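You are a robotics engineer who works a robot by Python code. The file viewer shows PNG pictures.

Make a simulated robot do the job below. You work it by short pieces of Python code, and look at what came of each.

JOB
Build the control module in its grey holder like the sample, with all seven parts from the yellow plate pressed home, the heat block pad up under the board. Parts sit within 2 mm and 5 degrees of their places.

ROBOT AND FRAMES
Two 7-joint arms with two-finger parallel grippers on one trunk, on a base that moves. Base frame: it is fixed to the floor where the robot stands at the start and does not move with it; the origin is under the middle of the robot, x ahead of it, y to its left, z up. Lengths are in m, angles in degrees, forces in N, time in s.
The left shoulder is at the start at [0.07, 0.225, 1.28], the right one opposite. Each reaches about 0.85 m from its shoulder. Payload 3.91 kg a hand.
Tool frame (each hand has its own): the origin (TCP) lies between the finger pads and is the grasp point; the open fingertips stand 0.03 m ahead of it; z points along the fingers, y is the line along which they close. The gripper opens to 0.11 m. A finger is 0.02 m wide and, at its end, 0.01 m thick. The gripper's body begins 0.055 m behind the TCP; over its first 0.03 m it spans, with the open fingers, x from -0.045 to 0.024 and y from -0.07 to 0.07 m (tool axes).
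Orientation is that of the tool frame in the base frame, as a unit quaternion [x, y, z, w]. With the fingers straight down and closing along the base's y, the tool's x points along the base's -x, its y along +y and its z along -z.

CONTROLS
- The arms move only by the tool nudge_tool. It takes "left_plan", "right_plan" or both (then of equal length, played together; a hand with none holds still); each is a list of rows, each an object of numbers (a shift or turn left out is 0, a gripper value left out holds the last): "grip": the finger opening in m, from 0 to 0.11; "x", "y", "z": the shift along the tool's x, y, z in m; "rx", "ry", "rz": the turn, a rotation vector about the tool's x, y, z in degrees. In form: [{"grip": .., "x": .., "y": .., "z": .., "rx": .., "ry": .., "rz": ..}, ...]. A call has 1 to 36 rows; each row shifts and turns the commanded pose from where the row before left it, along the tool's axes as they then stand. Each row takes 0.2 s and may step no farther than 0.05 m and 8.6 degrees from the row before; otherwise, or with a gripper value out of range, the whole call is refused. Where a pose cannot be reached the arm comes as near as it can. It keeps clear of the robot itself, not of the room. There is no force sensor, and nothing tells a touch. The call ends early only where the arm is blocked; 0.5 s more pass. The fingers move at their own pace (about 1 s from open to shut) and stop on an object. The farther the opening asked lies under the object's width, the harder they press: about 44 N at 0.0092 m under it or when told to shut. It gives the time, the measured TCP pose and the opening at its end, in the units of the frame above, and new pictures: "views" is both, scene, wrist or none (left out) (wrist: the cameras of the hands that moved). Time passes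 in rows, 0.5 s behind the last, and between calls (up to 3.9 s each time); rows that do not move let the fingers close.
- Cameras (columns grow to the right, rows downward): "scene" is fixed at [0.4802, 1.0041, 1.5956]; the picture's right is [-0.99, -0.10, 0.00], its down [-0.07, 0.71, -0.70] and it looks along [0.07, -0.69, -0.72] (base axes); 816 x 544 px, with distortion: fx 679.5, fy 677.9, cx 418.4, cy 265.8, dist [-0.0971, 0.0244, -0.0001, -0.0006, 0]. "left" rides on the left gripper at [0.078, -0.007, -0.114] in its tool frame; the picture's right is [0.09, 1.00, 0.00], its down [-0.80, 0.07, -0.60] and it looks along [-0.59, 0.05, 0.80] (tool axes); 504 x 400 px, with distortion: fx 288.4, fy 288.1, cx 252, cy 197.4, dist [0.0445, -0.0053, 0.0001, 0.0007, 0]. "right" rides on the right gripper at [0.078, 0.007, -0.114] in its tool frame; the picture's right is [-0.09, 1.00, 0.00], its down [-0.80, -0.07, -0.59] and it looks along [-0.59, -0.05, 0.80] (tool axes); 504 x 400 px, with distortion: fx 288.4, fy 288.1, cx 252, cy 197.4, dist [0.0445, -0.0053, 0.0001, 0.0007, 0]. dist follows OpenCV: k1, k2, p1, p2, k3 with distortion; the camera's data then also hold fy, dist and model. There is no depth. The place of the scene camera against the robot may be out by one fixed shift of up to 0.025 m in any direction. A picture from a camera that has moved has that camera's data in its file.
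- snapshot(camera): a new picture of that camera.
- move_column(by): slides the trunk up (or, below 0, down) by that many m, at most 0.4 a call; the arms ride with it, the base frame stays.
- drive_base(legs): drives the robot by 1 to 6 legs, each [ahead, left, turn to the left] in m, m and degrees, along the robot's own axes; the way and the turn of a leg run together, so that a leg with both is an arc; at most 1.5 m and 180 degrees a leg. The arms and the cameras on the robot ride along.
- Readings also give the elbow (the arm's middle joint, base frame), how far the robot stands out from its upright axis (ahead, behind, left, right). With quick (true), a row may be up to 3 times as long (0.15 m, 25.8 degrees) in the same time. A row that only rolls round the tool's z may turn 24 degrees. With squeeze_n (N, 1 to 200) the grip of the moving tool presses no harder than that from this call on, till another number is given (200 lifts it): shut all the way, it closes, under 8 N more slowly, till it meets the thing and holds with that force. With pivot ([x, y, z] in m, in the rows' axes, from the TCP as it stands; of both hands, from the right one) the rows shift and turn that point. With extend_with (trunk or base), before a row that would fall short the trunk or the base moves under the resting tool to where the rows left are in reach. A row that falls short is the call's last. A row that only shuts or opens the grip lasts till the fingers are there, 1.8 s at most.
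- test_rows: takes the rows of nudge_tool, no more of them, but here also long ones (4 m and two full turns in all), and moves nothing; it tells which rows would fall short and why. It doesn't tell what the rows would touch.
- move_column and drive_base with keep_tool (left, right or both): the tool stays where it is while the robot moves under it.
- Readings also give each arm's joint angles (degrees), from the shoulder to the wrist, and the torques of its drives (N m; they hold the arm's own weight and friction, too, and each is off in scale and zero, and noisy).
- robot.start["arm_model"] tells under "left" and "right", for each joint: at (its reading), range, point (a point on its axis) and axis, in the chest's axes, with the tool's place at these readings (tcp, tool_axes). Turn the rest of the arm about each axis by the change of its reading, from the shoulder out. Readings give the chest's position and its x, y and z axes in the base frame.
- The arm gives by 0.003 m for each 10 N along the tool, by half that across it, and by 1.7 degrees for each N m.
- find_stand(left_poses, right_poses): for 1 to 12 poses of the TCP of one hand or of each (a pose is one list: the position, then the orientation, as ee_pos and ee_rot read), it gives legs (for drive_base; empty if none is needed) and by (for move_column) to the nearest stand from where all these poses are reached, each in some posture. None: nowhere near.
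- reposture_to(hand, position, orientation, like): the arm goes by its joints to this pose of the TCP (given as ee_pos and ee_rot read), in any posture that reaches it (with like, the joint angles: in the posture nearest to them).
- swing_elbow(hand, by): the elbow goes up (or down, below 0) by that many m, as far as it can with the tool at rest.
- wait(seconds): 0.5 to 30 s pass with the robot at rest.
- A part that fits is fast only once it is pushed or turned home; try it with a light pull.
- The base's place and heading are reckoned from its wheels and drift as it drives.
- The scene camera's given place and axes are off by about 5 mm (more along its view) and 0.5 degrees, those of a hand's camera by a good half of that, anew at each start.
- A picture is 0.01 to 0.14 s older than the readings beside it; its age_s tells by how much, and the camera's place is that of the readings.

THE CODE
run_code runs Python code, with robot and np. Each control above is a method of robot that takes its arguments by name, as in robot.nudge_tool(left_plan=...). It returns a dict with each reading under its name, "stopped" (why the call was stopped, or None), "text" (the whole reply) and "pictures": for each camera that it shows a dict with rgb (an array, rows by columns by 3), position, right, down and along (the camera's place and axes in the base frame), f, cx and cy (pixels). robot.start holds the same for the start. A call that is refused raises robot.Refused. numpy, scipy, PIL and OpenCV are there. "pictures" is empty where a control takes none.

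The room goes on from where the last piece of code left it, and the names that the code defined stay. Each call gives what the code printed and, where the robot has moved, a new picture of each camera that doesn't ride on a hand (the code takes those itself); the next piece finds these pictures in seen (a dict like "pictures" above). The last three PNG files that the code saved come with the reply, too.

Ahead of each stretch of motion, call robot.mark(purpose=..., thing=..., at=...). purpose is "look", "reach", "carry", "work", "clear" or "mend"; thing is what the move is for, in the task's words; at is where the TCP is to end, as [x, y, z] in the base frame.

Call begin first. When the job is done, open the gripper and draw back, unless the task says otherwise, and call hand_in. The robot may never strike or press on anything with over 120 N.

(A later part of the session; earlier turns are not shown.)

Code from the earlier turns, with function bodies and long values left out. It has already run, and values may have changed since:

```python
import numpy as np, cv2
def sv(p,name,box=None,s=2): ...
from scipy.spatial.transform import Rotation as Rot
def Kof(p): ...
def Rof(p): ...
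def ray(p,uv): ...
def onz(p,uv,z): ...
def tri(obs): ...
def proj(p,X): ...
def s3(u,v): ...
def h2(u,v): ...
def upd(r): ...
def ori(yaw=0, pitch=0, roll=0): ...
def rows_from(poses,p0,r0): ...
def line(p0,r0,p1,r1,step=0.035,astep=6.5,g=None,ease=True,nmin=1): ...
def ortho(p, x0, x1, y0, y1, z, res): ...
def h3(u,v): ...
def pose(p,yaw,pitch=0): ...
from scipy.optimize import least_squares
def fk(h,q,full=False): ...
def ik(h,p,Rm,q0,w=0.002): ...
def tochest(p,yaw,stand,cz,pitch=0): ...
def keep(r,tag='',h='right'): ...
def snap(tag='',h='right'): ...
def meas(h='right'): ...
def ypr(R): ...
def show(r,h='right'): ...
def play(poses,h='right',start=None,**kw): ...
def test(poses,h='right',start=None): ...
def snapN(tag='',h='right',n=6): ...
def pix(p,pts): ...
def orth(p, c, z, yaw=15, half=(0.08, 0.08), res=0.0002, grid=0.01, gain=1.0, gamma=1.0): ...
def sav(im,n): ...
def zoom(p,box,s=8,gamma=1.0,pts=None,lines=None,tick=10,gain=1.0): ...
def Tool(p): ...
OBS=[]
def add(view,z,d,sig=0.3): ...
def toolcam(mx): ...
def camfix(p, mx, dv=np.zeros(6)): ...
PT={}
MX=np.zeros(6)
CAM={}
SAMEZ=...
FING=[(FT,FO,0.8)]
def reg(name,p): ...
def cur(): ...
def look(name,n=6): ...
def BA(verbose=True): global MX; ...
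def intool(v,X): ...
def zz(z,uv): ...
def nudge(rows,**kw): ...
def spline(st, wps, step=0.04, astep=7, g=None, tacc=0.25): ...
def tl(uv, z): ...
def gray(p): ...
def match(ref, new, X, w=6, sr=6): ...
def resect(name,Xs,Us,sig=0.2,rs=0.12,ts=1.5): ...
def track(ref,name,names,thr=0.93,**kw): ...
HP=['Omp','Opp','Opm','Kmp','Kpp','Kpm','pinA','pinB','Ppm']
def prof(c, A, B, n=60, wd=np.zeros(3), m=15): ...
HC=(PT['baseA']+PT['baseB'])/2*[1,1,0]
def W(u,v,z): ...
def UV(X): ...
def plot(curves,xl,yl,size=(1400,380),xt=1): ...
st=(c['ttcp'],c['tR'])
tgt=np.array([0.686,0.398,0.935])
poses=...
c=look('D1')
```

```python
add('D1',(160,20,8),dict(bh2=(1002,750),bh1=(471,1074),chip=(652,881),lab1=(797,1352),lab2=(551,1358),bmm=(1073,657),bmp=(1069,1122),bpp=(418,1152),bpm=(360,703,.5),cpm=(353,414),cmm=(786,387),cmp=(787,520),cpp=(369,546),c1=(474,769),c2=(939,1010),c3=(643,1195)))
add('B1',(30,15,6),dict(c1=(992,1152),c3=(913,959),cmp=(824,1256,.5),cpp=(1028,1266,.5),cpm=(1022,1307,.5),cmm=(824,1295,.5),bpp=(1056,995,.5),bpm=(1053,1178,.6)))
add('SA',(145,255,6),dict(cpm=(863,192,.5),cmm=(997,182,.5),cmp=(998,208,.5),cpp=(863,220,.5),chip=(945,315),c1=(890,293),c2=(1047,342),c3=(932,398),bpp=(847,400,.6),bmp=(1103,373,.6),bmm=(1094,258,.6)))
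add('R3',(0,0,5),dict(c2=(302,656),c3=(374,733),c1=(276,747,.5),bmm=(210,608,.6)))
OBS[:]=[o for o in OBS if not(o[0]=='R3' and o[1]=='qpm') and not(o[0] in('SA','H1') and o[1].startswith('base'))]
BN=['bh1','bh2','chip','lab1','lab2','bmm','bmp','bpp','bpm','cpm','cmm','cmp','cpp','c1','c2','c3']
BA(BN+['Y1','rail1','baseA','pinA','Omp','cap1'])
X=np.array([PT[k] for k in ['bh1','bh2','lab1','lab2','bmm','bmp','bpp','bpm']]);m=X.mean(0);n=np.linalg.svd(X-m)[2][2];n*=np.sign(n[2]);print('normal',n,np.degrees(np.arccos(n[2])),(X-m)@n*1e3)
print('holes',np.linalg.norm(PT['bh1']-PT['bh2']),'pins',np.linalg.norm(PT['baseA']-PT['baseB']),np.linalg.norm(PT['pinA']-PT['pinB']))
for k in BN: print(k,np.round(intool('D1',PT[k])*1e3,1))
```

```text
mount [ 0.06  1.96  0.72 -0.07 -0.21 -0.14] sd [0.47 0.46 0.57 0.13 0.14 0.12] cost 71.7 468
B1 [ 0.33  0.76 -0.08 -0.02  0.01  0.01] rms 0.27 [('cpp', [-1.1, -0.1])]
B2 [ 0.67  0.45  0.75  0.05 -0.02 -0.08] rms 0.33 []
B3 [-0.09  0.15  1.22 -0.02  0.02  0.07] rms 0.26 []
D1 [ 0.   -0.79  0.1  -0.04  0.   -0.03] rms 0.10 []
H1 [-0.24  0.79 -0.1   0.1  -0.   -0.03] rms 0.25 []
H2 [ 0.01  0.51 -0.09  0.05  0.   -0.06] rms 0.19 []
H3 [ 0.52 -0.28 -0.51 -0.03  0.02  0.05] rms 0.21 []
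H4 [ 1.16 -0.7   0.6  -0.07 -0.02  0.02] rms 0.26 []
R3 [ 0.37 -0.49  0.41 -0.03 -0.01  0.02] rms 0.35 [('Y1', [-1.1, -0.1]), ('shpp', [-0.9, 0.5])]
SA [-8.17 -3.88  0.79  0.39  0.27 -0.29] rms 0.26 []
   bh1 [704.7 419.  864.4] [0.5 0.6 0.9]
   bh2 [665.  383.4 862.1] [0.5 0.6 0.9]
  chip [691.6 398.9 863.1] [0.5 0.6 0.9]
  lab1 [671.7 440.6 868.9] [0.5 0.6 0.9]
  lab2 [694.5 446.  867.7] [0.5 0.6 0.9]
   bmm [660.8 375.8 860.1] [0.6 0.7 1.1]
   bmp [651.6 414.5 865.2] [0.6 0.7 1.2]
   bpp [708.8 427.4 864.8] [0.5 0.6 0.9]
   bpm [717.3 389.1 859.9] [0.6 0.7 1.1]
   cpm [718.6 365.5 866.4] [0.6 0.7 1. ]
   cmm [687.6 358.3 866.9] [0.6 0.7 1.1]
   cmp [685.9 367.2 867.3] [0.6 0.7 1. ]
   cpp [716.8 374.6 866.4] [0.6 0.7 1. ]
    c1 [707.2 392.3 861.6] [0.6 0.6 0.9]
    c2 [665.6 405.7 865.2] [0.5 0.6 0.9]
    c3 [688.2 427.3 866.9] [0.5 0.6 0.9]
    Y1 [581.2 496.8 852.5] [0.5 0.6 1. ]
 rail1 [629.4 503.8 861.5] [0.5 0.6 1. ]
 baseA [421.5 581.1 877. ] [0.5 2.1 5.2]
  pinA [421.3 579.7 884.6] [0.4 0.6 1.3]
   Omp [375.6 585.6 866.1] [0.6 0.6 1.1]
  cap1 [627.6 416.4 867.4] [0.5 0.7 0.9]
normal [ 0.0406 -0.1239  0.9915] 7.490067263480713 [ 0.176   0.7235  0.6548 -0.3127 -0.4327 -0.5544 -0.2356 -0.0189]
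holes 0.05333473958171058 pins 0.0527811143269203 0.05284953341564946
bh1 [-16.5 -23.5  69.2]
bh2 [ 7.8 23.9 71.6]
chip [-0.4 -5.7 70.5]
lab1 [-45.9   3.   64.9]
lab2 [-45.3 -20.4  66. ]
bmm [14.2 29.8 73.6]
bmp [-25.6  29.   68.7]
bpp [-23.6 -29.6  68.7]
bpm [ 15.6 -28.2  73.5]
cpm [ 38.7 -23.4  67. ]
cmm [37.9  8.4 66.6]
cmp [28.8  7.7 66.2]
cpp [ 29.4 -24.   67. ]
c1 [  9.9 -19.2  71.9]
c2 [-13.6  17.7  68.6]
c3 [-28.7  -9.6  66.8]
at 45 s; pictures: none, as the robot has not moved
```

```python
add('H1',(140,15,7),dict(Lmp=(184,322),Lpp=(1268,212),Lmm=(345,973),Lpm=(1229,905),baseA=(578,410,.6)))
add('H2',(160,0,8),dict(Lmp=(213,341),Lpp=(1163,243),Lmm=(335,965),Lpm=(1149,900)))
add('H3',(120,40,5.5),dict(Lmp=(199,264),Lpp=(1216,169),Lpm=(1163,768,.5)))
add('H4',(110,50,5.2),dict(Lmp=(186,284),Lpp=(1262,185)))
add('SA',(395,365,8),dict(Lmm=(908,198,.5),Lmp=(1022,575,.5)))
add('R3',(0,0,5),dict(Lpm=(760,262,.5),Lpp=(1000,266,.5)))
SAMEZ.append(['Lmp','Lpp','Lmm','Lpm'])
BA(['Lmp','Lpp','Lmm','Lpm','baseA','pinA','qpp','Omp','Kpp'])
print({k:np.round(UV(PT[k]),1) for k in ['Lmp','Lpp','Lmm','Lpm','baseA','baseB','pinA','pinB']})
c=CAM['H10']
pdw=[(571,461),(826,436),(833,620),(597,637)]
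for z in (874,875,876,877):
    Q_=np.array([UV(onz(c,zz((120,40,5.5),uv),z*1e-3)) for uv in pdw]);print(z,Q_.mean(0),np.linalg.norm(Q_-np.roll(Q_,1,0),axis=1))
print(np.linalg.norm(PT['pdmp']-PT['pdpp']),np.linalg.norm(PT['pdmp']-PT['pdmm']))
```

```text
mount [ 0.06  1.94  0.71 -0.07 -0.2  -0.14] sd [0.46 0.46 0.57 0.13 0.13 0.12] cost 82.7 508
B1 [ 0.31  0.75 -0.11 -0.03  0.02  0.02] rms 0.27 [('cpp', [-1.1, -0.1])]
B2 [ 0.64  0.44  0.73  0.05 -0.02 -0.08] rms 0.33 []
B3 [-0.12  0.14  1.21 -0.02  0.02  0.07] rms 0.26 []
D1 [ 0.   -0.78  0.09 -0.04  0.   -0.02] rms 0.10 []
H1 [-0.22  0.77 -0.2   0.09 -0.01 -0.02] rms 0.25 []
H2 [ 0.02  0.48 -0.05  0.06  0.02 -0.04] rms 0.21 []
H3 [ 0.56 -0.26 -0.49 -0.02  0.01  0.05] rms 0.21 []
H4 [ 1.2  -0.67  0.64 -0.07 -0.03 -0.01] rms 0.24 []
R3 [ 0.34 -0.48  0.48 -0.04 -0.01  0.02] rms 0.39 [('Y1', [-1.1, -0.0]), ('shpp', [-0.9, 0.5]), ('Lpm', [-0.7, -1.0])]
SA [-8.18 -4.06  0.6   0.39  0.28 -0.27] rms 0.27 []
   Lmp [384.7 581.3 876. ] [0.6 0.6 1.3]
   Lpp [480.2 607.3 875.9] [0.5 0.5 1.3]
   Lmm [402.1 516.1 875.9] [0.5 0.8 1.3]
   Lpm [498.1 541.9 875.9] [0.5 0.7 1.3]
 baseA [421.5 580.4 875.3] [0.5 1.1 2.9]
  pinA [421.3 579.8 884.7] [0.4 0.6 1.3]
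   qpp [452.9 579.2 867. ] [0.5 0.7 1.8]
   Omp [375.7 585.7 866.3] [0.6 0.6 1.1]
   Kpp [487.5 602.  888.9] [0.5 0.5 1.2]
{'Lmp': array([-47.6,  34.4, 876. ]), 'Lpp': array([ 51.4,  34.5, 875.9]), 'Lmm': array([-47.7, -33.1, 875.9]), 'Lpm': array([ 51.6, -33.3, 875.9]), 'baseA': array([-12.3,  23.9, 875.3]), 'baseB': array([ 12.7, -23.4, 875.3]), 'pinA': array([-12.6,  23.3, 884.7]), 'pinB': array([ 12.8, -23. , 884.8])}
874 [ -0.2331  -0.1756 874.    ] [21.7285 27.9711 22.3074 27.8218]
875 [ -0.1767   0.2886 875.    ] [21.598  27.803  22.1733 27.6546]
876 [ -0.1202   0.7527 876.    ] [21.4674 27.635  22.0393 27.4875]
877 [ -0.0638   1.2169 877.    ] [21.3368 27.4669 21.9052 27.3203]
0.027979639161990796 0.022321705269391694
at 45 s; pictures: none, as the robot has not moved
```

```python
ks=['bh1','bh2','lab1','lab2','bmm','bmp','bpp','bpm'];w=np.array([1,1,1,1,.6,.6,1,.6])
X=np.array([PT[k] for k in ks]);m=(X*w[:,None]**2).sum(0)/(w**2).sum();n=np.linalg.svd((X-m)*w[:,None])[2][2];n*=-np.sign(n[2])
xd=(PT['bmm']-PT['bmp'])+(PT['bpm']-PT['bpp']);yd=(PT['bmm']-PT['bpm'])+(PT['bmp']-PT['bpp'])
xd=xd/np.linalg.norm(xd)*0.4+0.6*np.cross(yd/np.linalg.norm(yd),n);xd-=n*(xd@n);xd/=np.linalg.norm(xd)
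RB=Rot.from_matrix(np.c_[xd,np.cross(n,xd),n]);OB=(PT['bh1']+PT['bh2'])/2;OB=OB-n*((OB-m)@n)
print(ypr(RB),OB)
BM={k:RB.inv().apply(PT[k]-OB)*1e3 for k in BN}
for k in BN: print(k,np.round(BM[k],1))
c=CAM['D1'];st=(c['ttcp'],c['tR'])
tgt=OB+RB.apply([0,0,-0.030-0.012])
poses=line(*st,tgt,RB,step=0.012,astep=3,g=0.066)
if test(poses,start=st):
    r=play(poses+[poses[-1]],start=st); c=look('D2'); sav(zoom(c,(150,50,350,240),7.5,0.9),'a.png')
```

```text
[102.9815   7.4449   1.0825] [0.6849 0.4013 0.8629]
bh1 [-12.9 -23.3  -0.2]
bh2 [12.9 23.3 -0.4]
chip [ 3.7 -6.  -0.8]
lab1 [-41.8   4.   -0.5]
lab2 [-41.8 -19.4   0.3]
bmm [19.6 29.1  0.8]
bmp [-20.5  29.4   0.9]
bpp [-20.2 -29.2   0.2]
bpm [ 19.3 -28.9  -0. ]
cpm [ 41.6 -24.6  -9.4]
cmm [41.6  7.1 -9.3]
cmp [32.6  6.8 -8.5]
cpp [ 32.4 -25.   -8.1]
c1 [ 13.8 -19.8  -0.8]
c2 [-8.9 17.8 -0.8]
c3 [-24.9  -9.   -0.9]
every row is in reach
t 46.7 stopped None pos [0.6872, 0.3963, 0.9053] ypr [102.7    7.3    1.15] grip 0.0661
 joints [79.0, 67.3, -111.0, 97.3, -55.8, -1.5, 37.0] tq [16.25, 1.79, 7.53, 1.59, 0.18, -0.09, 0.08] chest [0.1776, 0.5632, 1.3483]
pic 20 right D2 noise 1.7868267
 cam tcp [685.8 397.6 904.7] [102.65   7.45   1.1 ]
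at 47 s; pictures: scene, a.png
```

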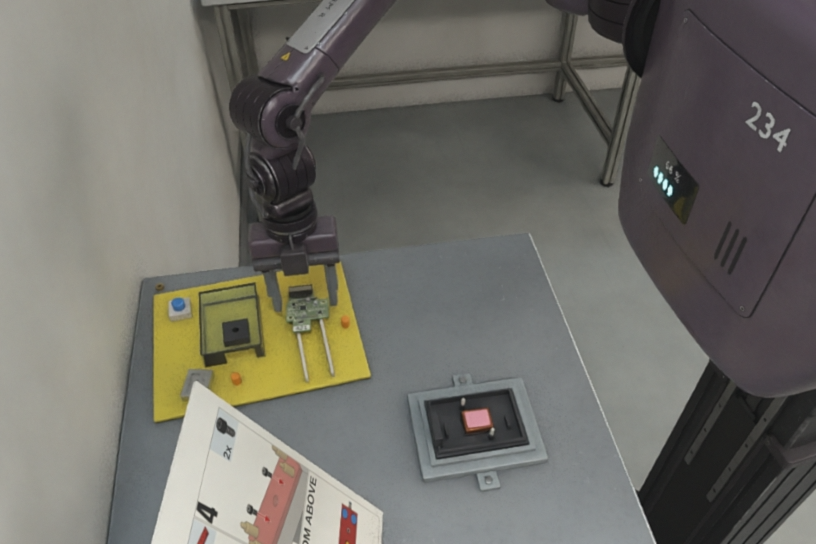

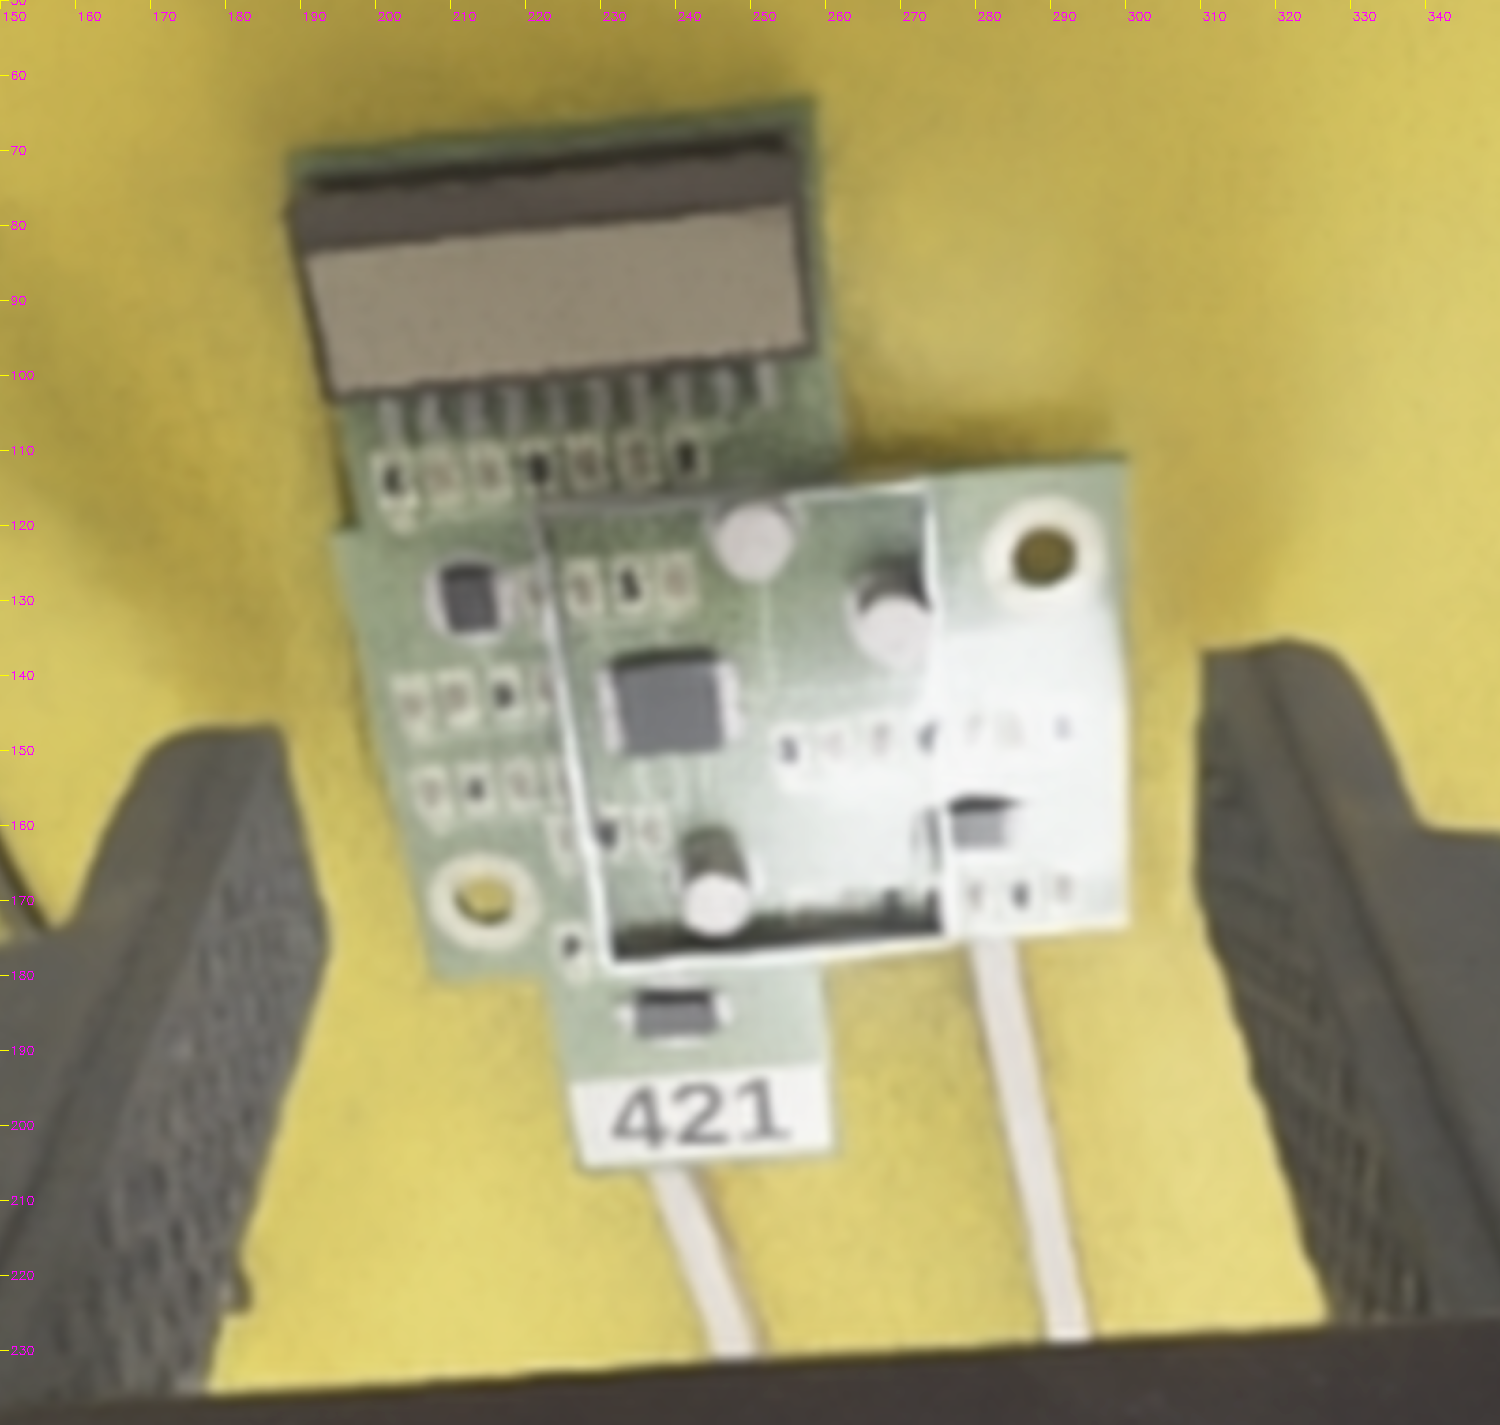

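```python
add('D2',(150,50,7.5),dict(bh2=(1044,553),bh1=(485,902),chip=(669,708),lab1=(835,1153),lab2=(584,1168),bmm=(1128,460,.5),bmp=(1130,928),bpp=(433,982,.5),bpm=(331,533,.5),cpm=(305,257),cmm=(791,204),cmp=(809,346),cpp=(339,394),c1=(468,600),c2=(979,828,.5),c3=(674,1019)))
add('D2',(150,50,7.5),dict(fpm=(537,514,.5),fmm=(928,486,.5),fmp=(947,939,.5),fpp=(606,966,.5)))
add('D1',(160,20,8),dict(fpm=(540,682,.5),fmm=(895,664,.5),fmp=(905,1124,.5),fpp=(583,1143,.5)))
add('B1',(30,15,6),dict(fmm=(770,1180,.8),fpm=(955,1188,.8),fpp=(953,1010,.8),fmp=(757,1000,1.)))
FING.append((np.array([[.01,-.03305,.03],[-.01,-.03305,.03],[.01,.03305,.03],[-.01,.03305,.03]]),np.array([zz((150,50,7.5),uv) for uv in [(281,724),(331,948),(1202,649),(1196,888)]]),0.8))
BA(False)
BN+=['fpm','fmm','fmp','fpp']
for k in BN: print(k,np.round(intool('D2',PT[k])*1e3,1))
for a,b,s in FING: print(np.round(np.array(pix(toolcam(MX),a)).T-b,1).tolist())
print(CAM['D2']['ttcp'],ypr(CAM['D2']['tR']))
```

```text
mount [ 0.04  1.76  0.84 -0.09 -0.17 -0.13] sd [0.43 0.43 0.5  0.13 0.13 0.12] cost 103.1 578
bh1 [-12.9 -23.   41.1]
bh2 [13.3 23.4 41.1]
chip [ 3.8 -5.8 40.4]
lab1 [-41.5   4.4  40.8]
lab2 [-41.7 -18.9  41.5]
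bmm [19.9 29.3 41.8]
bmp [-20.1  30.   41.6]
bpp [-20.2 -28.8  41.3]
bpm [ 19.4 -29.   41.3]
cpm [ 41.4 -24.6  31.7]
cmm [41.8  6.9 32. ]
cmp [32.7  7.  32.8]
cpp [ 32.2 -24.7  33. ]
c1 [ 13.8 -19.7  40.4]
c2 [-8.7 18.  40.3]
c3 [-24.9  -8.7  40.1]
fpm [ 20.7 -13.5  38.6]
fmm [20.9 14.8 37.1]
fmp [-17.6  14.8  37.5]
fpp [-18.4 -13.6  38.3]
[[-0.1, -0.5], [0.7, 1.6], [0.0, -0.6], [-0.8, 0.5]]
[[0.9, -0.3], [0.9, 0.4], [-0.2, 0.0]]
[[-0.1, -0.3], [0.8, 0.7], [-0.7, -0.1], [-1.0, 0.4]]
[0.6867 0.3967 0.9043] [102.6429   7.4179   1.094 ]
at 47 s; pictures: none, as the robot has not moved
```

```python
r=nudge([dict(x=0.2,y=0.35,z=3,rz=-0.5),dict(z=5),dict(z=4.5),dict(z=2.2),{},dict(grip=0)],squeeze_n=30)
c=look('D3'); sav(zoom(c,(150,50,350,240),7.5,0.9),'a.png')
```

```text
t 48.6 stopped None pos [0.6881, 0.3975, 0.8901] ypr [103.29   7.2    0.88] grip 0.058
 joints [77.0, 65.9, -111.4, 95.5, -53.5, -2.0, 36.0] tq [16.38, 1.95, 7.44, 1.21, 0.13, -0.02, 0.06] chest [0.1776, 0.5633, 1.3483]
pic 21 right D3 noise 2.9452379
 cam tcp [686.8 397.3 890.9] [103.16   7.24   0.89]
at 49 s; pictures: scene, a.png
```

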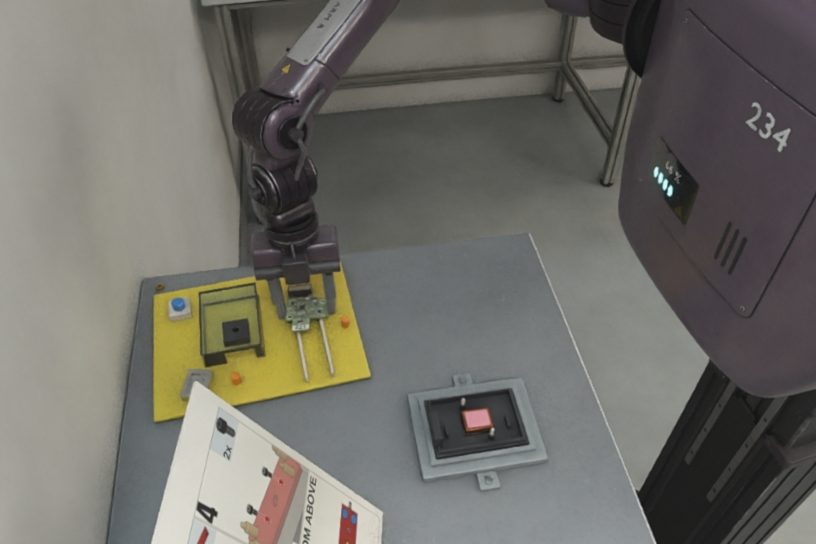

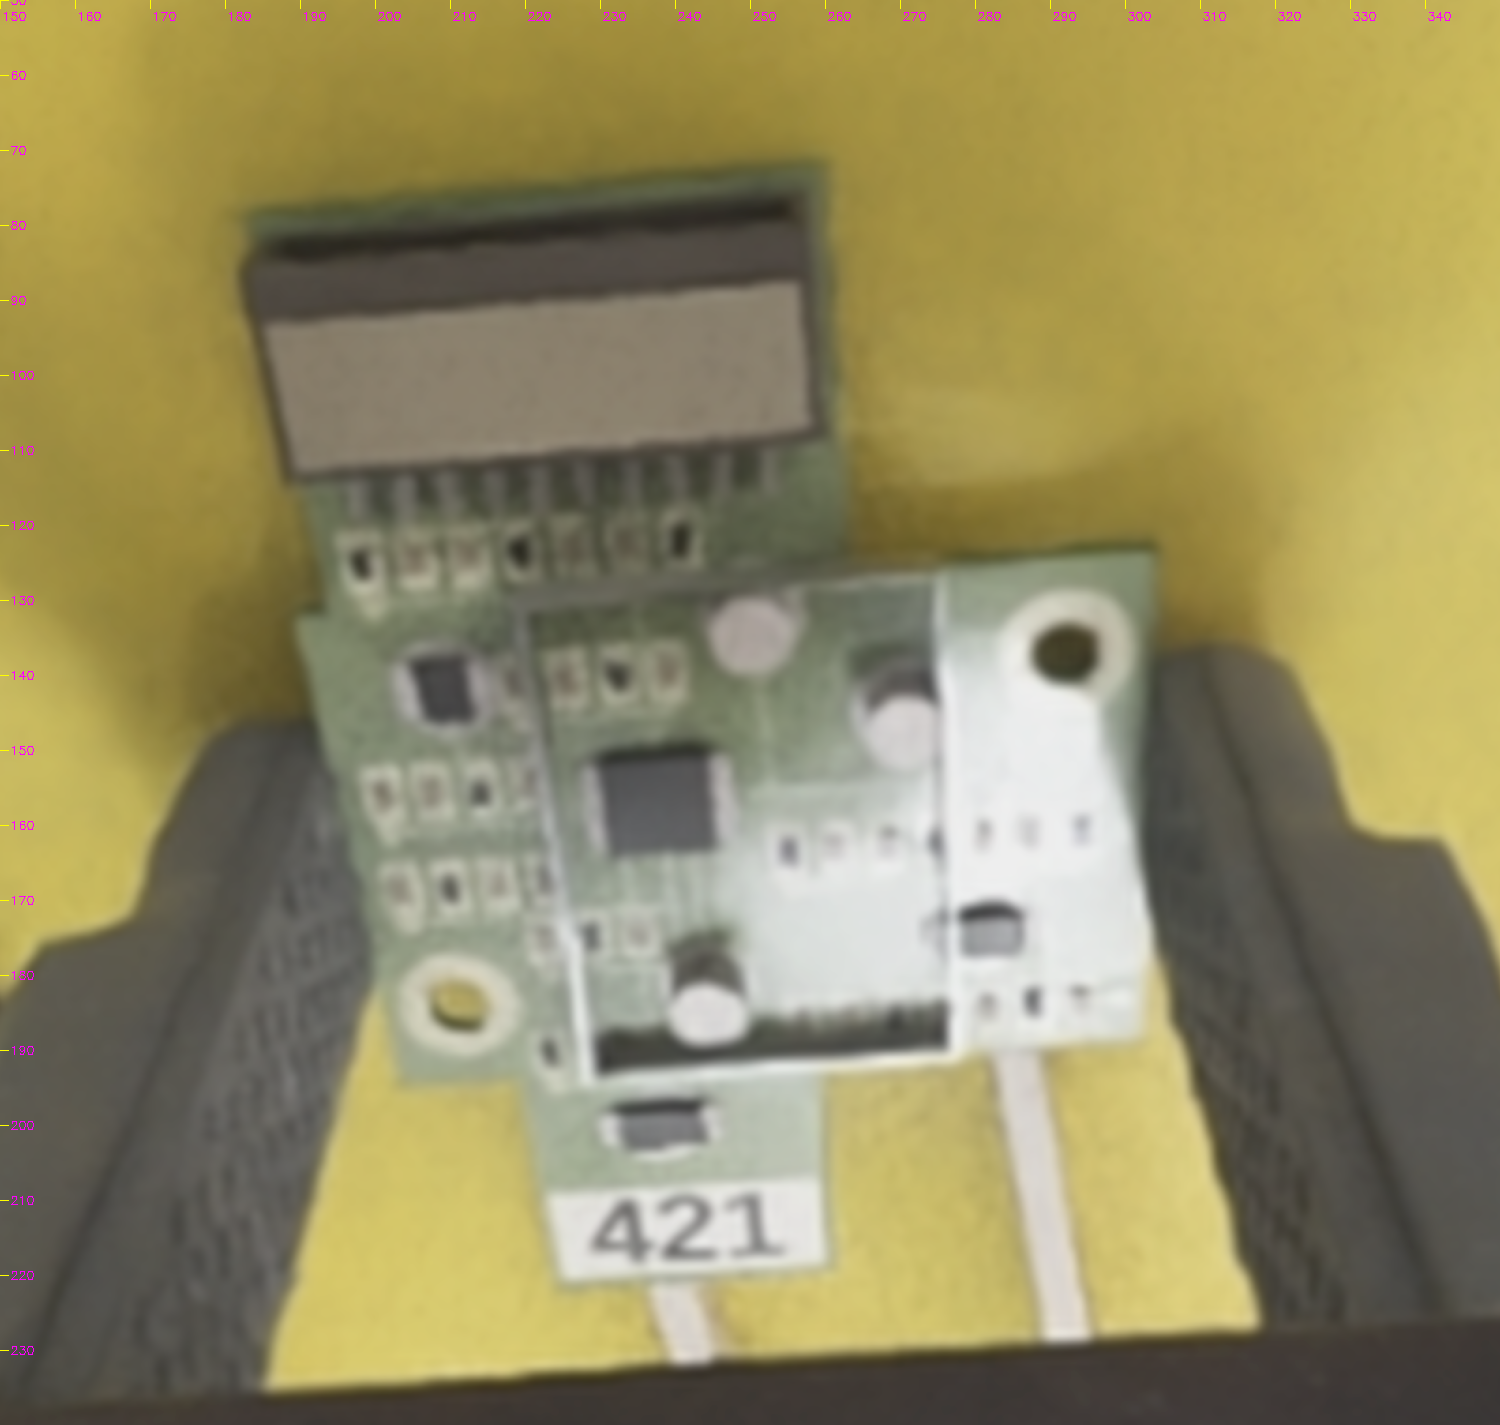

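```python
BMOD={k:intool('D2',PT[k])*1e3 for k in BN};o=(BMOD['bh1']+BMOD['bh2'])/2
BMOD={k:v-o for k,v in BMOD.items()}
def pnp_tool(model,obs,t0,r0=(0,0,0),prior=None):
    ks=list(obs);M=np.array([model[k] for k in ks]);U=np.array([obs[k][:2] for k in ks]);tc=toolcam(MX)
    def f(x):
        X=(Rot.from_rotvec(x[3:],degrees=True).apply(M)+x[:3])*1e-3
        e=((np.array(pix(tc,X)).T-U)/0.3).ravel()
        return e if prior is None else np.r_[e,(x-np.r_[t0,r0])/np.array(prior)]
    s=least_squares(f,np.r_[t0,r0],loss='soft_l1');sd=np.sqrt(np.diag(np.linalg.pinv(s.jac.T@s.jac)))
    print(' in tool',np.round(s.x,2),'sd',np.round(sd,2),'rms %.2f'%(0.3*np.sqrt(np.mean(s.fun[:2*len(ks)]**2))));return s.x
Zd=(150,50,7.5)
ob={k:zz(Zd,v) for k,v in dict(bh2=(1065,653),bh1=(461,1005),chip=(655,807),lab1=(831,1266),lab2=(561,1283),bmm=(1160,551),bmp=(1144,1040),bpp=(399,1087),bpm=(296,623),cpm=(263,326),cmm=(799,281),cmp=(813,428),cpp=(293,475),c1=(442,689),c2=(991,934),c3=(662,1129)).items()}
xb=pnp_tool(BMOD,ob,(0,0,26.5))
c=CAM['D3'];st=(c['ttcp'],c['tR'])
Rt=ori(195.1);tgt=np.r_[HC[:2],0.925]-Rt.apply([xb[0]*1e-3,xb[1]*1e-3,0])
poses=spline(st,[(st[0]+[0,0,0.075],ori(105,5),105),(tgt+[0,0,0.045],Rt,195.1),(tgt,Rt,195.1)],step=0.035,astep=6.5)
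print(len(poses),[np.round(p[0],3) for p in poses[:6]])
if test(poses,start=st):
    robot.mark(purpose='carry',thing='the board',at=[float(tgt[0]),float(tgt[1]),0.906])
    r=play(poses,start=st); c=look('E1'); sav(zoom(c,(140,10,360,240),6.5,0.7),'a.png')
```

```text
in tool [ 0.07 -0.08 25.29 -0.11  0.01  0.78] sd [0.17 0.07 0.31 0.27 0.27 0.1 ] rms 0.31
21 [array([0.686, 0.398, 0.903]), array([0.682, 0.401, 0.918]), array([0.673, 0.406, 0.932]), array([0.663, 0.413, 0.943]), array([0.651, 0.421, 0.951]), array([0.637, 0.43 , 0.957])]
every row is in reach
t 53.2 stopped None pos [0.4387, 0.5618, 0.9265] ypr [195.17   0.13   0.1 ] grip 0.058
 joints [78.3, 29.3, -117.4, 127.6, -68.7, -28.1, 11.5] tq [14.65, -0.09, 5.61, 4.84, -0.19, -0.16, 0.09] chest [0.1782, 0.5653, 1.348]
pic 22 right E1 noise 1.8512553
 cam tcp [437.  561.7 926.1] [195.25   0.07  -0.03]
at 53 s; pictures: scene, a.png
```

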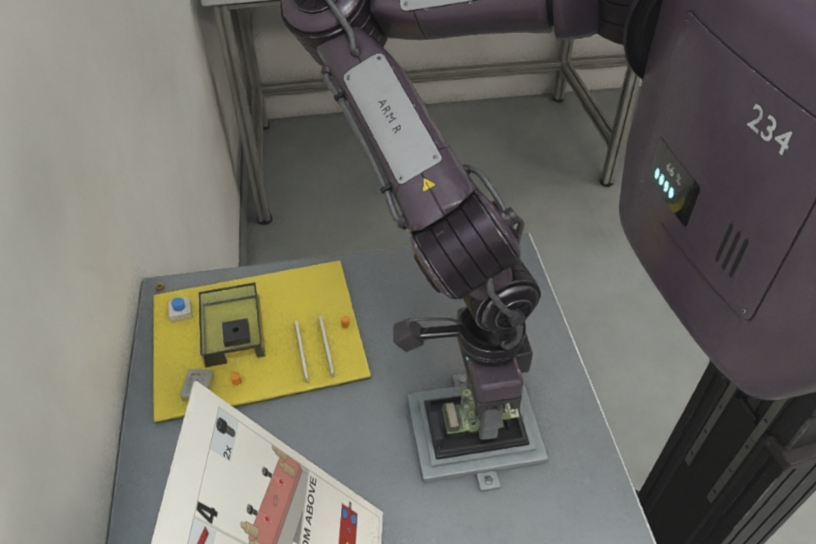

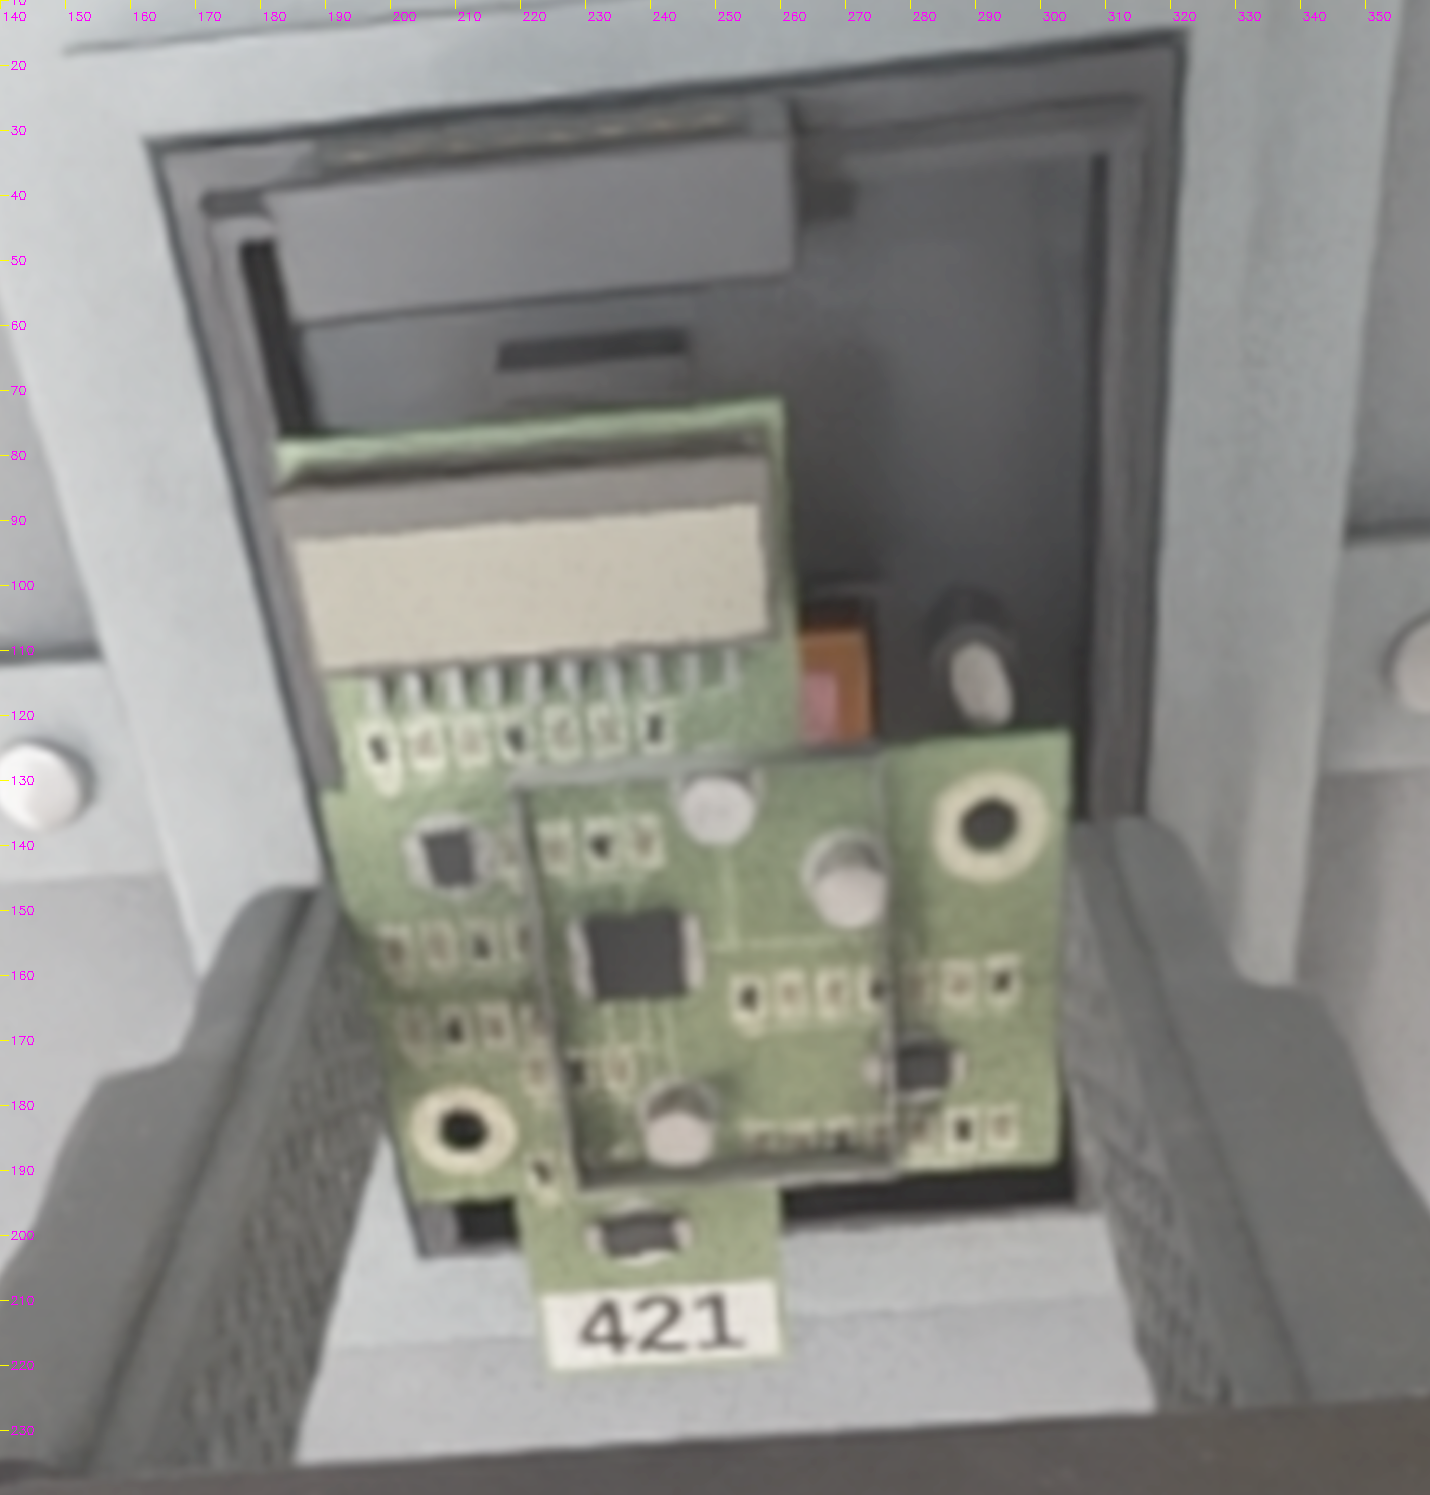

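```python
Ze=(140,10,6.5)
add('E1',Ze,dict(Opp=(142,137,.8),Opm=(1189,27,.8),Kpp=(264,196),Kpm=(793,136),Kmp=(291,325),Lpp=(240,241),Lpm=(1109,152),baseB=(973,663,.4),pinB=(990,702,.6),Lmp=(457,1246,.6)))
BA(['baseA','baseB','pinA','pinB','Lpp','Kpp','Opp'])
ob={k:zz(Ze,v) for k,v in dict(bh2=(989,826),bh1=(463,1130),chip=(636,955),lab1=(783,1357),lab2=(551,1371),bmm=(1071,733),bmp=(1060,1160),bpp=(415,1202),cpm=(294,541),cmm=(757,503),cmp=(768,631),cpp=(321,671),c1=(449,858),c2=(920,1068),c3=(639,1234)).items()}
xb=pnp_tool(BMOD,ob,(0,0,26.5))
def holes(x): return [Rot.from_rotvec(x[3:],degrees=True).apply(BMOD[k])+x[:3] for k in ('bh1','bh2')]
print('holes',holes(xb));c=CAM['E1']
print('pins',[np.round(intool(c,PT[k])*1e3,2) for k in ('pinA','pinB','baseA','baseB')],c['ttcp'],ypr(c['tR']))
print({k:np.round(UV(PT[k]),1) for k in ['Lmp','Lpp','Lmm','Lpm','baseA','baseB','pinA','pinB']})
```

```text
mount [ 0.02  1.52  0.86 -0.08 -0.1  -0.07] sd [0.41 0.41 0.48 0.12 0.13 0.11] cost 117.8 604
B1 [ 0.07  0.86 -0.07 -0.03  0.03  0.  ] rms 0.40 [('cpp', [-1.4, 0.0]), ('fpp', [-1.0, -0.5]), ('fmp', [-1.9, -0.5])]
B2 [ 0.53  0.53  0.82  0.04 -0.   -0.08] rms 0.35 []
B3 [-0.22  0.19  1.27 -0.02  0.03  0.07] rms 0.27 []
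D1 [-0.22 -0.45  0.31 -0.03  0.02 -0.02] rms 0.23 []
D2 [ 0.93 -0.84 -0.43 -0.03 -0.02 -0.01] rms 0.21 []
E1 [ 0.33 -0.18  0.94 -0.07  0.04 -0.02] rms 0.38 []
H1 [-0.11  0.84 -0.41  0.1  -0.03 -0.01] rms 0.26 []
H2 [ 0.01  0.55 -0.08  0.06  0.02 -0.02] rms 0.22 []
H3 [ 0.78 -0.18 -0.71 -0.   -0.    0.04] rms 0.23 []
H4 [ 1.51 -0.61  0.36 -0.03 -0.04 -0.02] rms 0.32 [('Kpm', [-0.3, 0.9])]
R3 [ 0.34 -0.67  0.61 -0.09 -0.03  0.02] rms 0.39 [('Y1', [-1.1, -0.0]), ('shpp', [-0.9, 0.4]), ('Lpm', [-0.8, -0.8])]
SA [-9.31 -4.29 -1.16  0.35  0.17 -0.27] rms 0.26 []
 baseA [421.7 580.2 874.3] [0.4 0.5 1.1]
 baseB [458.4 541.1 874.3] [0.4 0.6 1.1]
  pinA [421.5 579.4 883.2] [0.4 0.5 1.1]
  pinB [458.3 541.  883.1] [0.4 0.5 1. ]
   Lpp [480.9 607.  874. ] [0.4 0.4 0.9]
   Kpp [487.4 602.2 889.4] [0.4 0.4 0.9]
   Opp [485.8 615.8 866.5] [0.4 0.4 1. ]
 in tool [ 0.08 -0.03 25.57 -0.35  0.01  0.69] sd [0.19 0.06 0.34 0.3  0.3  0.1 ] rms 0.34
holes [array([-12.7283, -23.4143,  25.7189]), array([12.8949, 23.3559, 25.4204])]
pins [array([-10.47, -21.48,  43.85]), array([15.04, 25.24, 43.88]), array([-10.05, -22.21,  52.75]), array([15.16, 25.17, 52.72])] [0.4373 0.5615 0.927 ] [195.2211   0.1234   0.0299]
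{'Lmp': array([-47.8,  34. , 874.3]), 'Lpp': array([ 52. ,  34.1, 874. ]), 'Lmm': array([-47.9, -33.8, 874.2]), 'Lpm': array([ 52.2, -34. , 874.1]), 'baseA': array([-12.2,  23.7, 874.3]), 'baseB': array([ 13.1, -23.7, 874.3]), 'pinA': array([-12.6,  22.9, 883.2]), 'pinB': array([ 13. , -23.7, 883.1])}
at 53 s; pictures: none, as the robot has not moved
```

```python
r=nudge([dict(x=1.2,y=0.8,z=3,rz=0.25),dict(x=1.15,y=0.8,z=5,rz=0.25),dict(z=3.5),dict(z=1)])
c=look('E2'); c=track('E1','E2',['Kpp','Kpm','Kmp','Lpp','Lpm','Opp','Opm'])
print('pins',[np.round(intool(c,PT[k])*1e3,2) for k in ('pinA','pinB','baseA','baseB')])
sav(zoom(c,(140,10,360,240),6.5,0.7,pts=[pix(c,PT[k]) for k in ('pinA','pinB')]),'a.png')
```

```text
t 54.3 stopped None pos [0.4393, 0.5592, 0.9136] ypr [194.7    0.24   0.08] grip 0.058
 joints [76.8, 29.8, -118.5, 125.7, -66.8, -29.4, 9.4] tq [14.07, -0.37, 5.37, 4.92, 0.11, -0.15, 0.03] chest [0.1781, 0.5651, 1.348]
pic 23 right E2 noise 2.2805629
 cam tcp [439.  559.8 912.7] [194.71   0.27   0.09]
 unmatched [('Kmp', 0.93)]
 E2 tcp [438.41 559.83 914.35] [194.91  -0.08   0.2 ] n 6 rms 0.25
pins [array([-11.39, -23.39,  31.06]), array([14.38, 23.19, 31.31]), array([-10.99, -24.15,  39.96]), array([14.47, 23.09, 40.16])]
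at 54 s; pictures: scene, a.png
```

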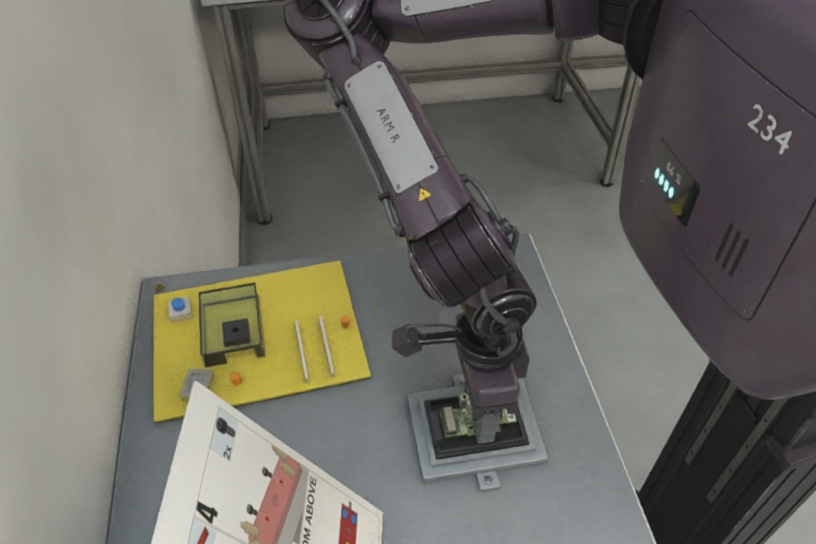

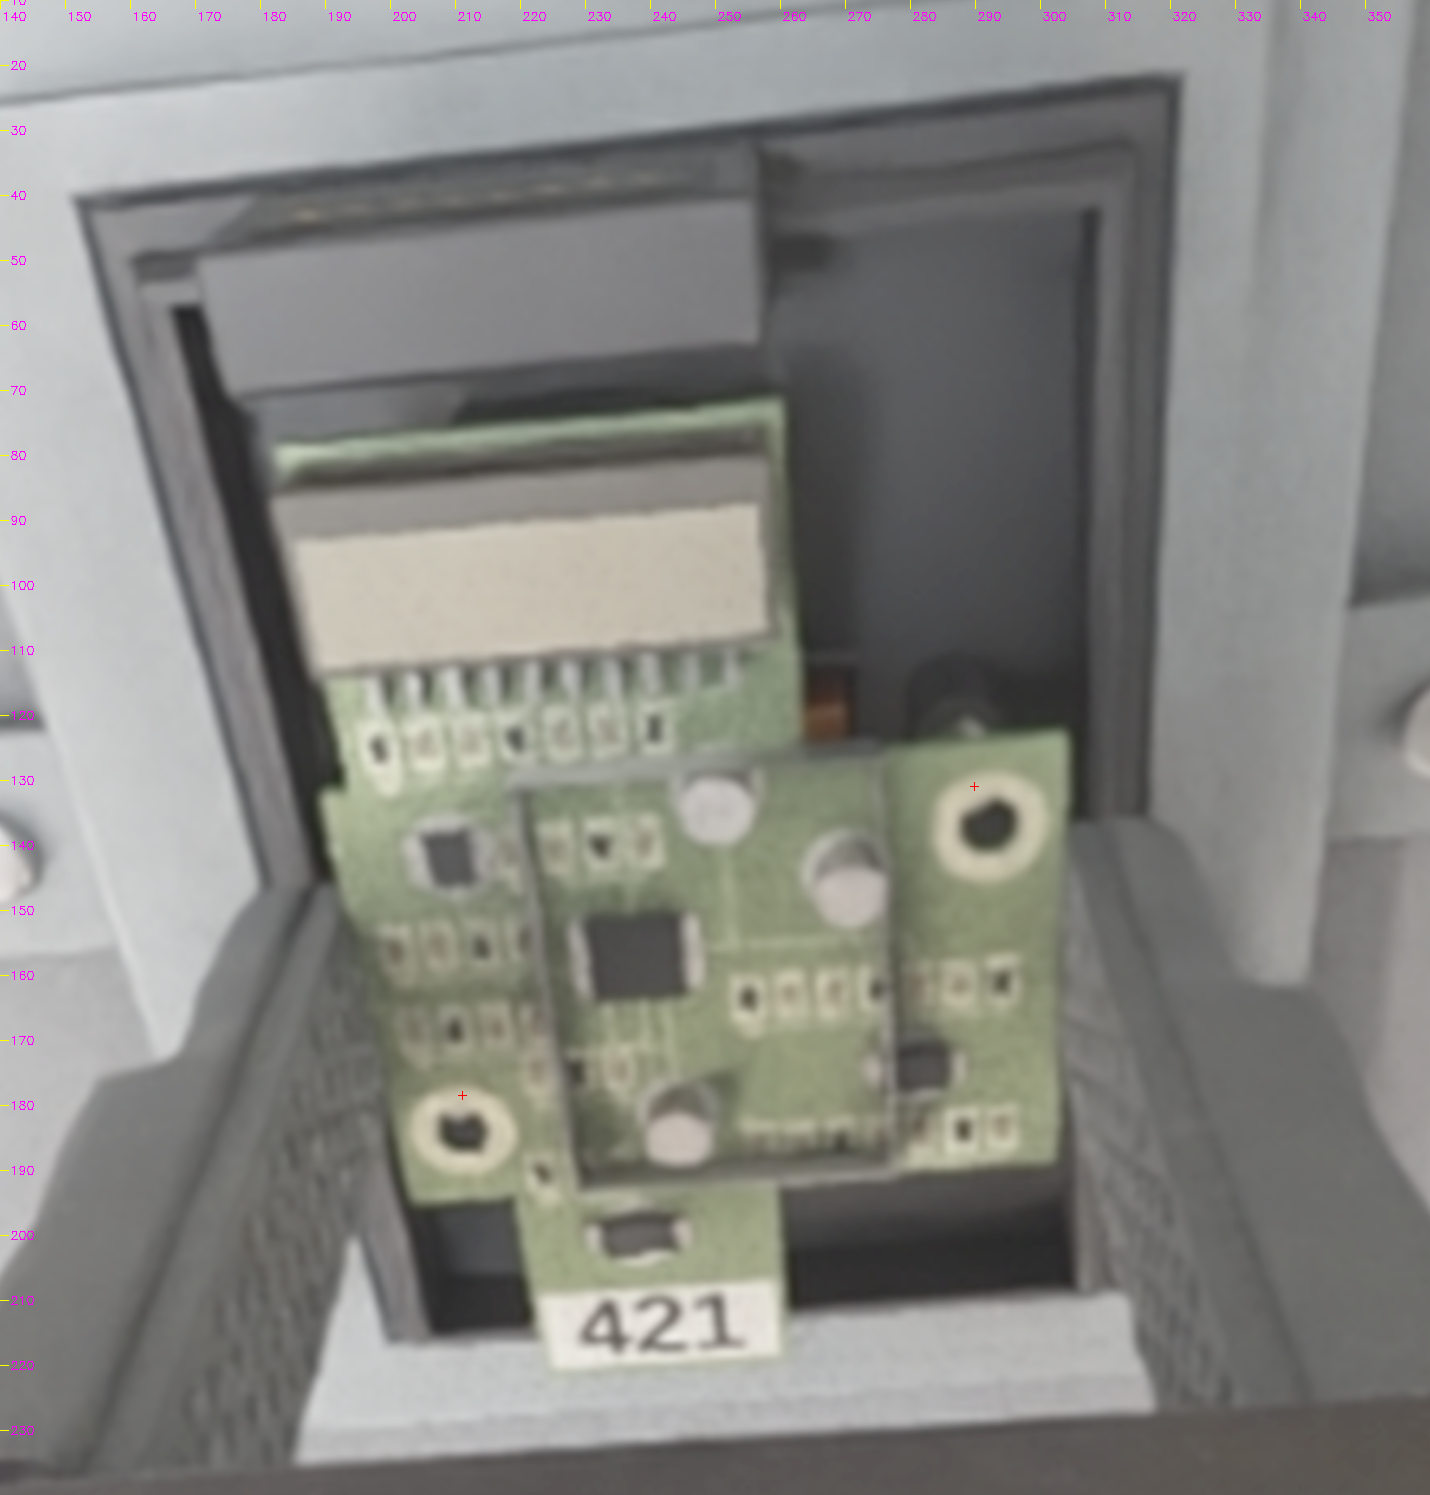

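```python
sav(np.hstack([zoom(c,(195,165,235,225),16,0.6),zoom(c,(270,100,315,160),16,0.6)]),'a.png')
add('E2',Ze,dict(Opp=(72,196,.8),Opm=(1184,73,.8),Kpp=(197,261),Kpm=(756,197),Kmp=(230,399),Lpp=(171,306),Lpm=(1101,207),Lmp=(432,1335,.6),Lmm=(1079,1290,.6)))
add('E1',Ze,dict(Lmm=(1079,1199,.8)))
BA(['baseA','baseB','pinA','pinB','Lpp','Kpp','Opp'])
for v in ('E1','E2'):
    c=CAM[v];print('pins',[np.round(intool(c,PT[k])*1e3,2) for k in ('pinA','pinB','baseA','baseB')],c['ttcp'],ypr(c['tR']))
```

```text
mount [-0.    1.6   0.8  -0.07 -0.13 -0.09] sd [0.39 0.39 0.47 0.12 0.12 0.11] cost 124.1 630
B1 [ 0.09  0.88 -0.08 -0.04  0.03  0.01] rms 0.40 [('cpp', [-1.4, 0.0]), ('fpp', [-1.0, -0.5]), ('fmp', [-1.9, -0.5])]
B2 [ 0.51  0.54  0.79  0.05 -0.   -0.08] rms 0.35 []
B3 [-0.25  0.21  1.24 -0.02  0.03  0.07] rms 0.27 []
D1 [-0.26 -0.47  0.3  -0.03  0.02 -0.02] rms 0.23 []
D2 [ 0.9  -0.86 -0.45 -0.03 -0.02 -0.01] rms 0.22 []
E1 [ 0.4  -0.3   0.51 -0.07  0.08 -0.09] rms 0.39 []
E2 [ 0.24 -0.04  1.04  0.   -0.04  0.03] rms 0.28 []
H1 [-0.11  0.8  -0.46  0.1  -0.01 -0.  ] rms 0.26 []
H2 [ 0.05  0.5  -0.03  0.06  0.02 -0.02] rms 0.23 []
H3 [ 0.72 -0.22 -0.82  0.    0.    0.04] rms 0.25 []
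H4 [ 1.4  -0.62  0.23 -0.03 -0.04 -0.02] rms 0.33 [('Kpm', [-0.4, 0.8])]
R3 [ 0.31 -0.6   0.61 -0.07 -0.03  0.03] rms 0.40 [('Y1', [-1.1, -0.0]), ('shpp', [-0.9, 0.4]), ('Lpm', [-0.8, -0.9])]
SA [-9.04 -3.73 -1.2   0.32  0.19 -0.28] rms 0.25 []
 baseA [421.6 580.2 874. ] [0.4 0.5 1.1]
 baseB [458.4 541.1 874. ] [0.4 0.5 1. ]
  pinA [421.4 579.3 882.9] [0.4 0.5 1. ]
  pinB [458.3 540.9 882.9] [0.4 0.5 1. ]
   Lpp [480.9 607.  873.7] [0.4 0.4 0.9]
   Kpp [487.5 602.1 888.8] [0.4 0.4 0.8]
   Opp [485.7 615.8 866.5] [0.4 0.4 0.9]
pins [array([-10.62, -21.54,  43.68]), array([14.99, 25.18, 43.68]), array([-10.19, -22.29,  52.58]), array([15.11, 25.07, 52.53])] [0.4374 0.5614 0.9266] [195.1548   0.1635   0.0213]
pins [array([-12.2 , -23.5 ,  30.76]), array([13.74, 23.05, 30.79]), array([-11.77, -24.26,  39.66]), array([13.87, 22.92, 39.64])] [0.4393 0.5598 0.9137] [194.7421   0.2314   0.1019]
at 54 s; pictures: a.png
```

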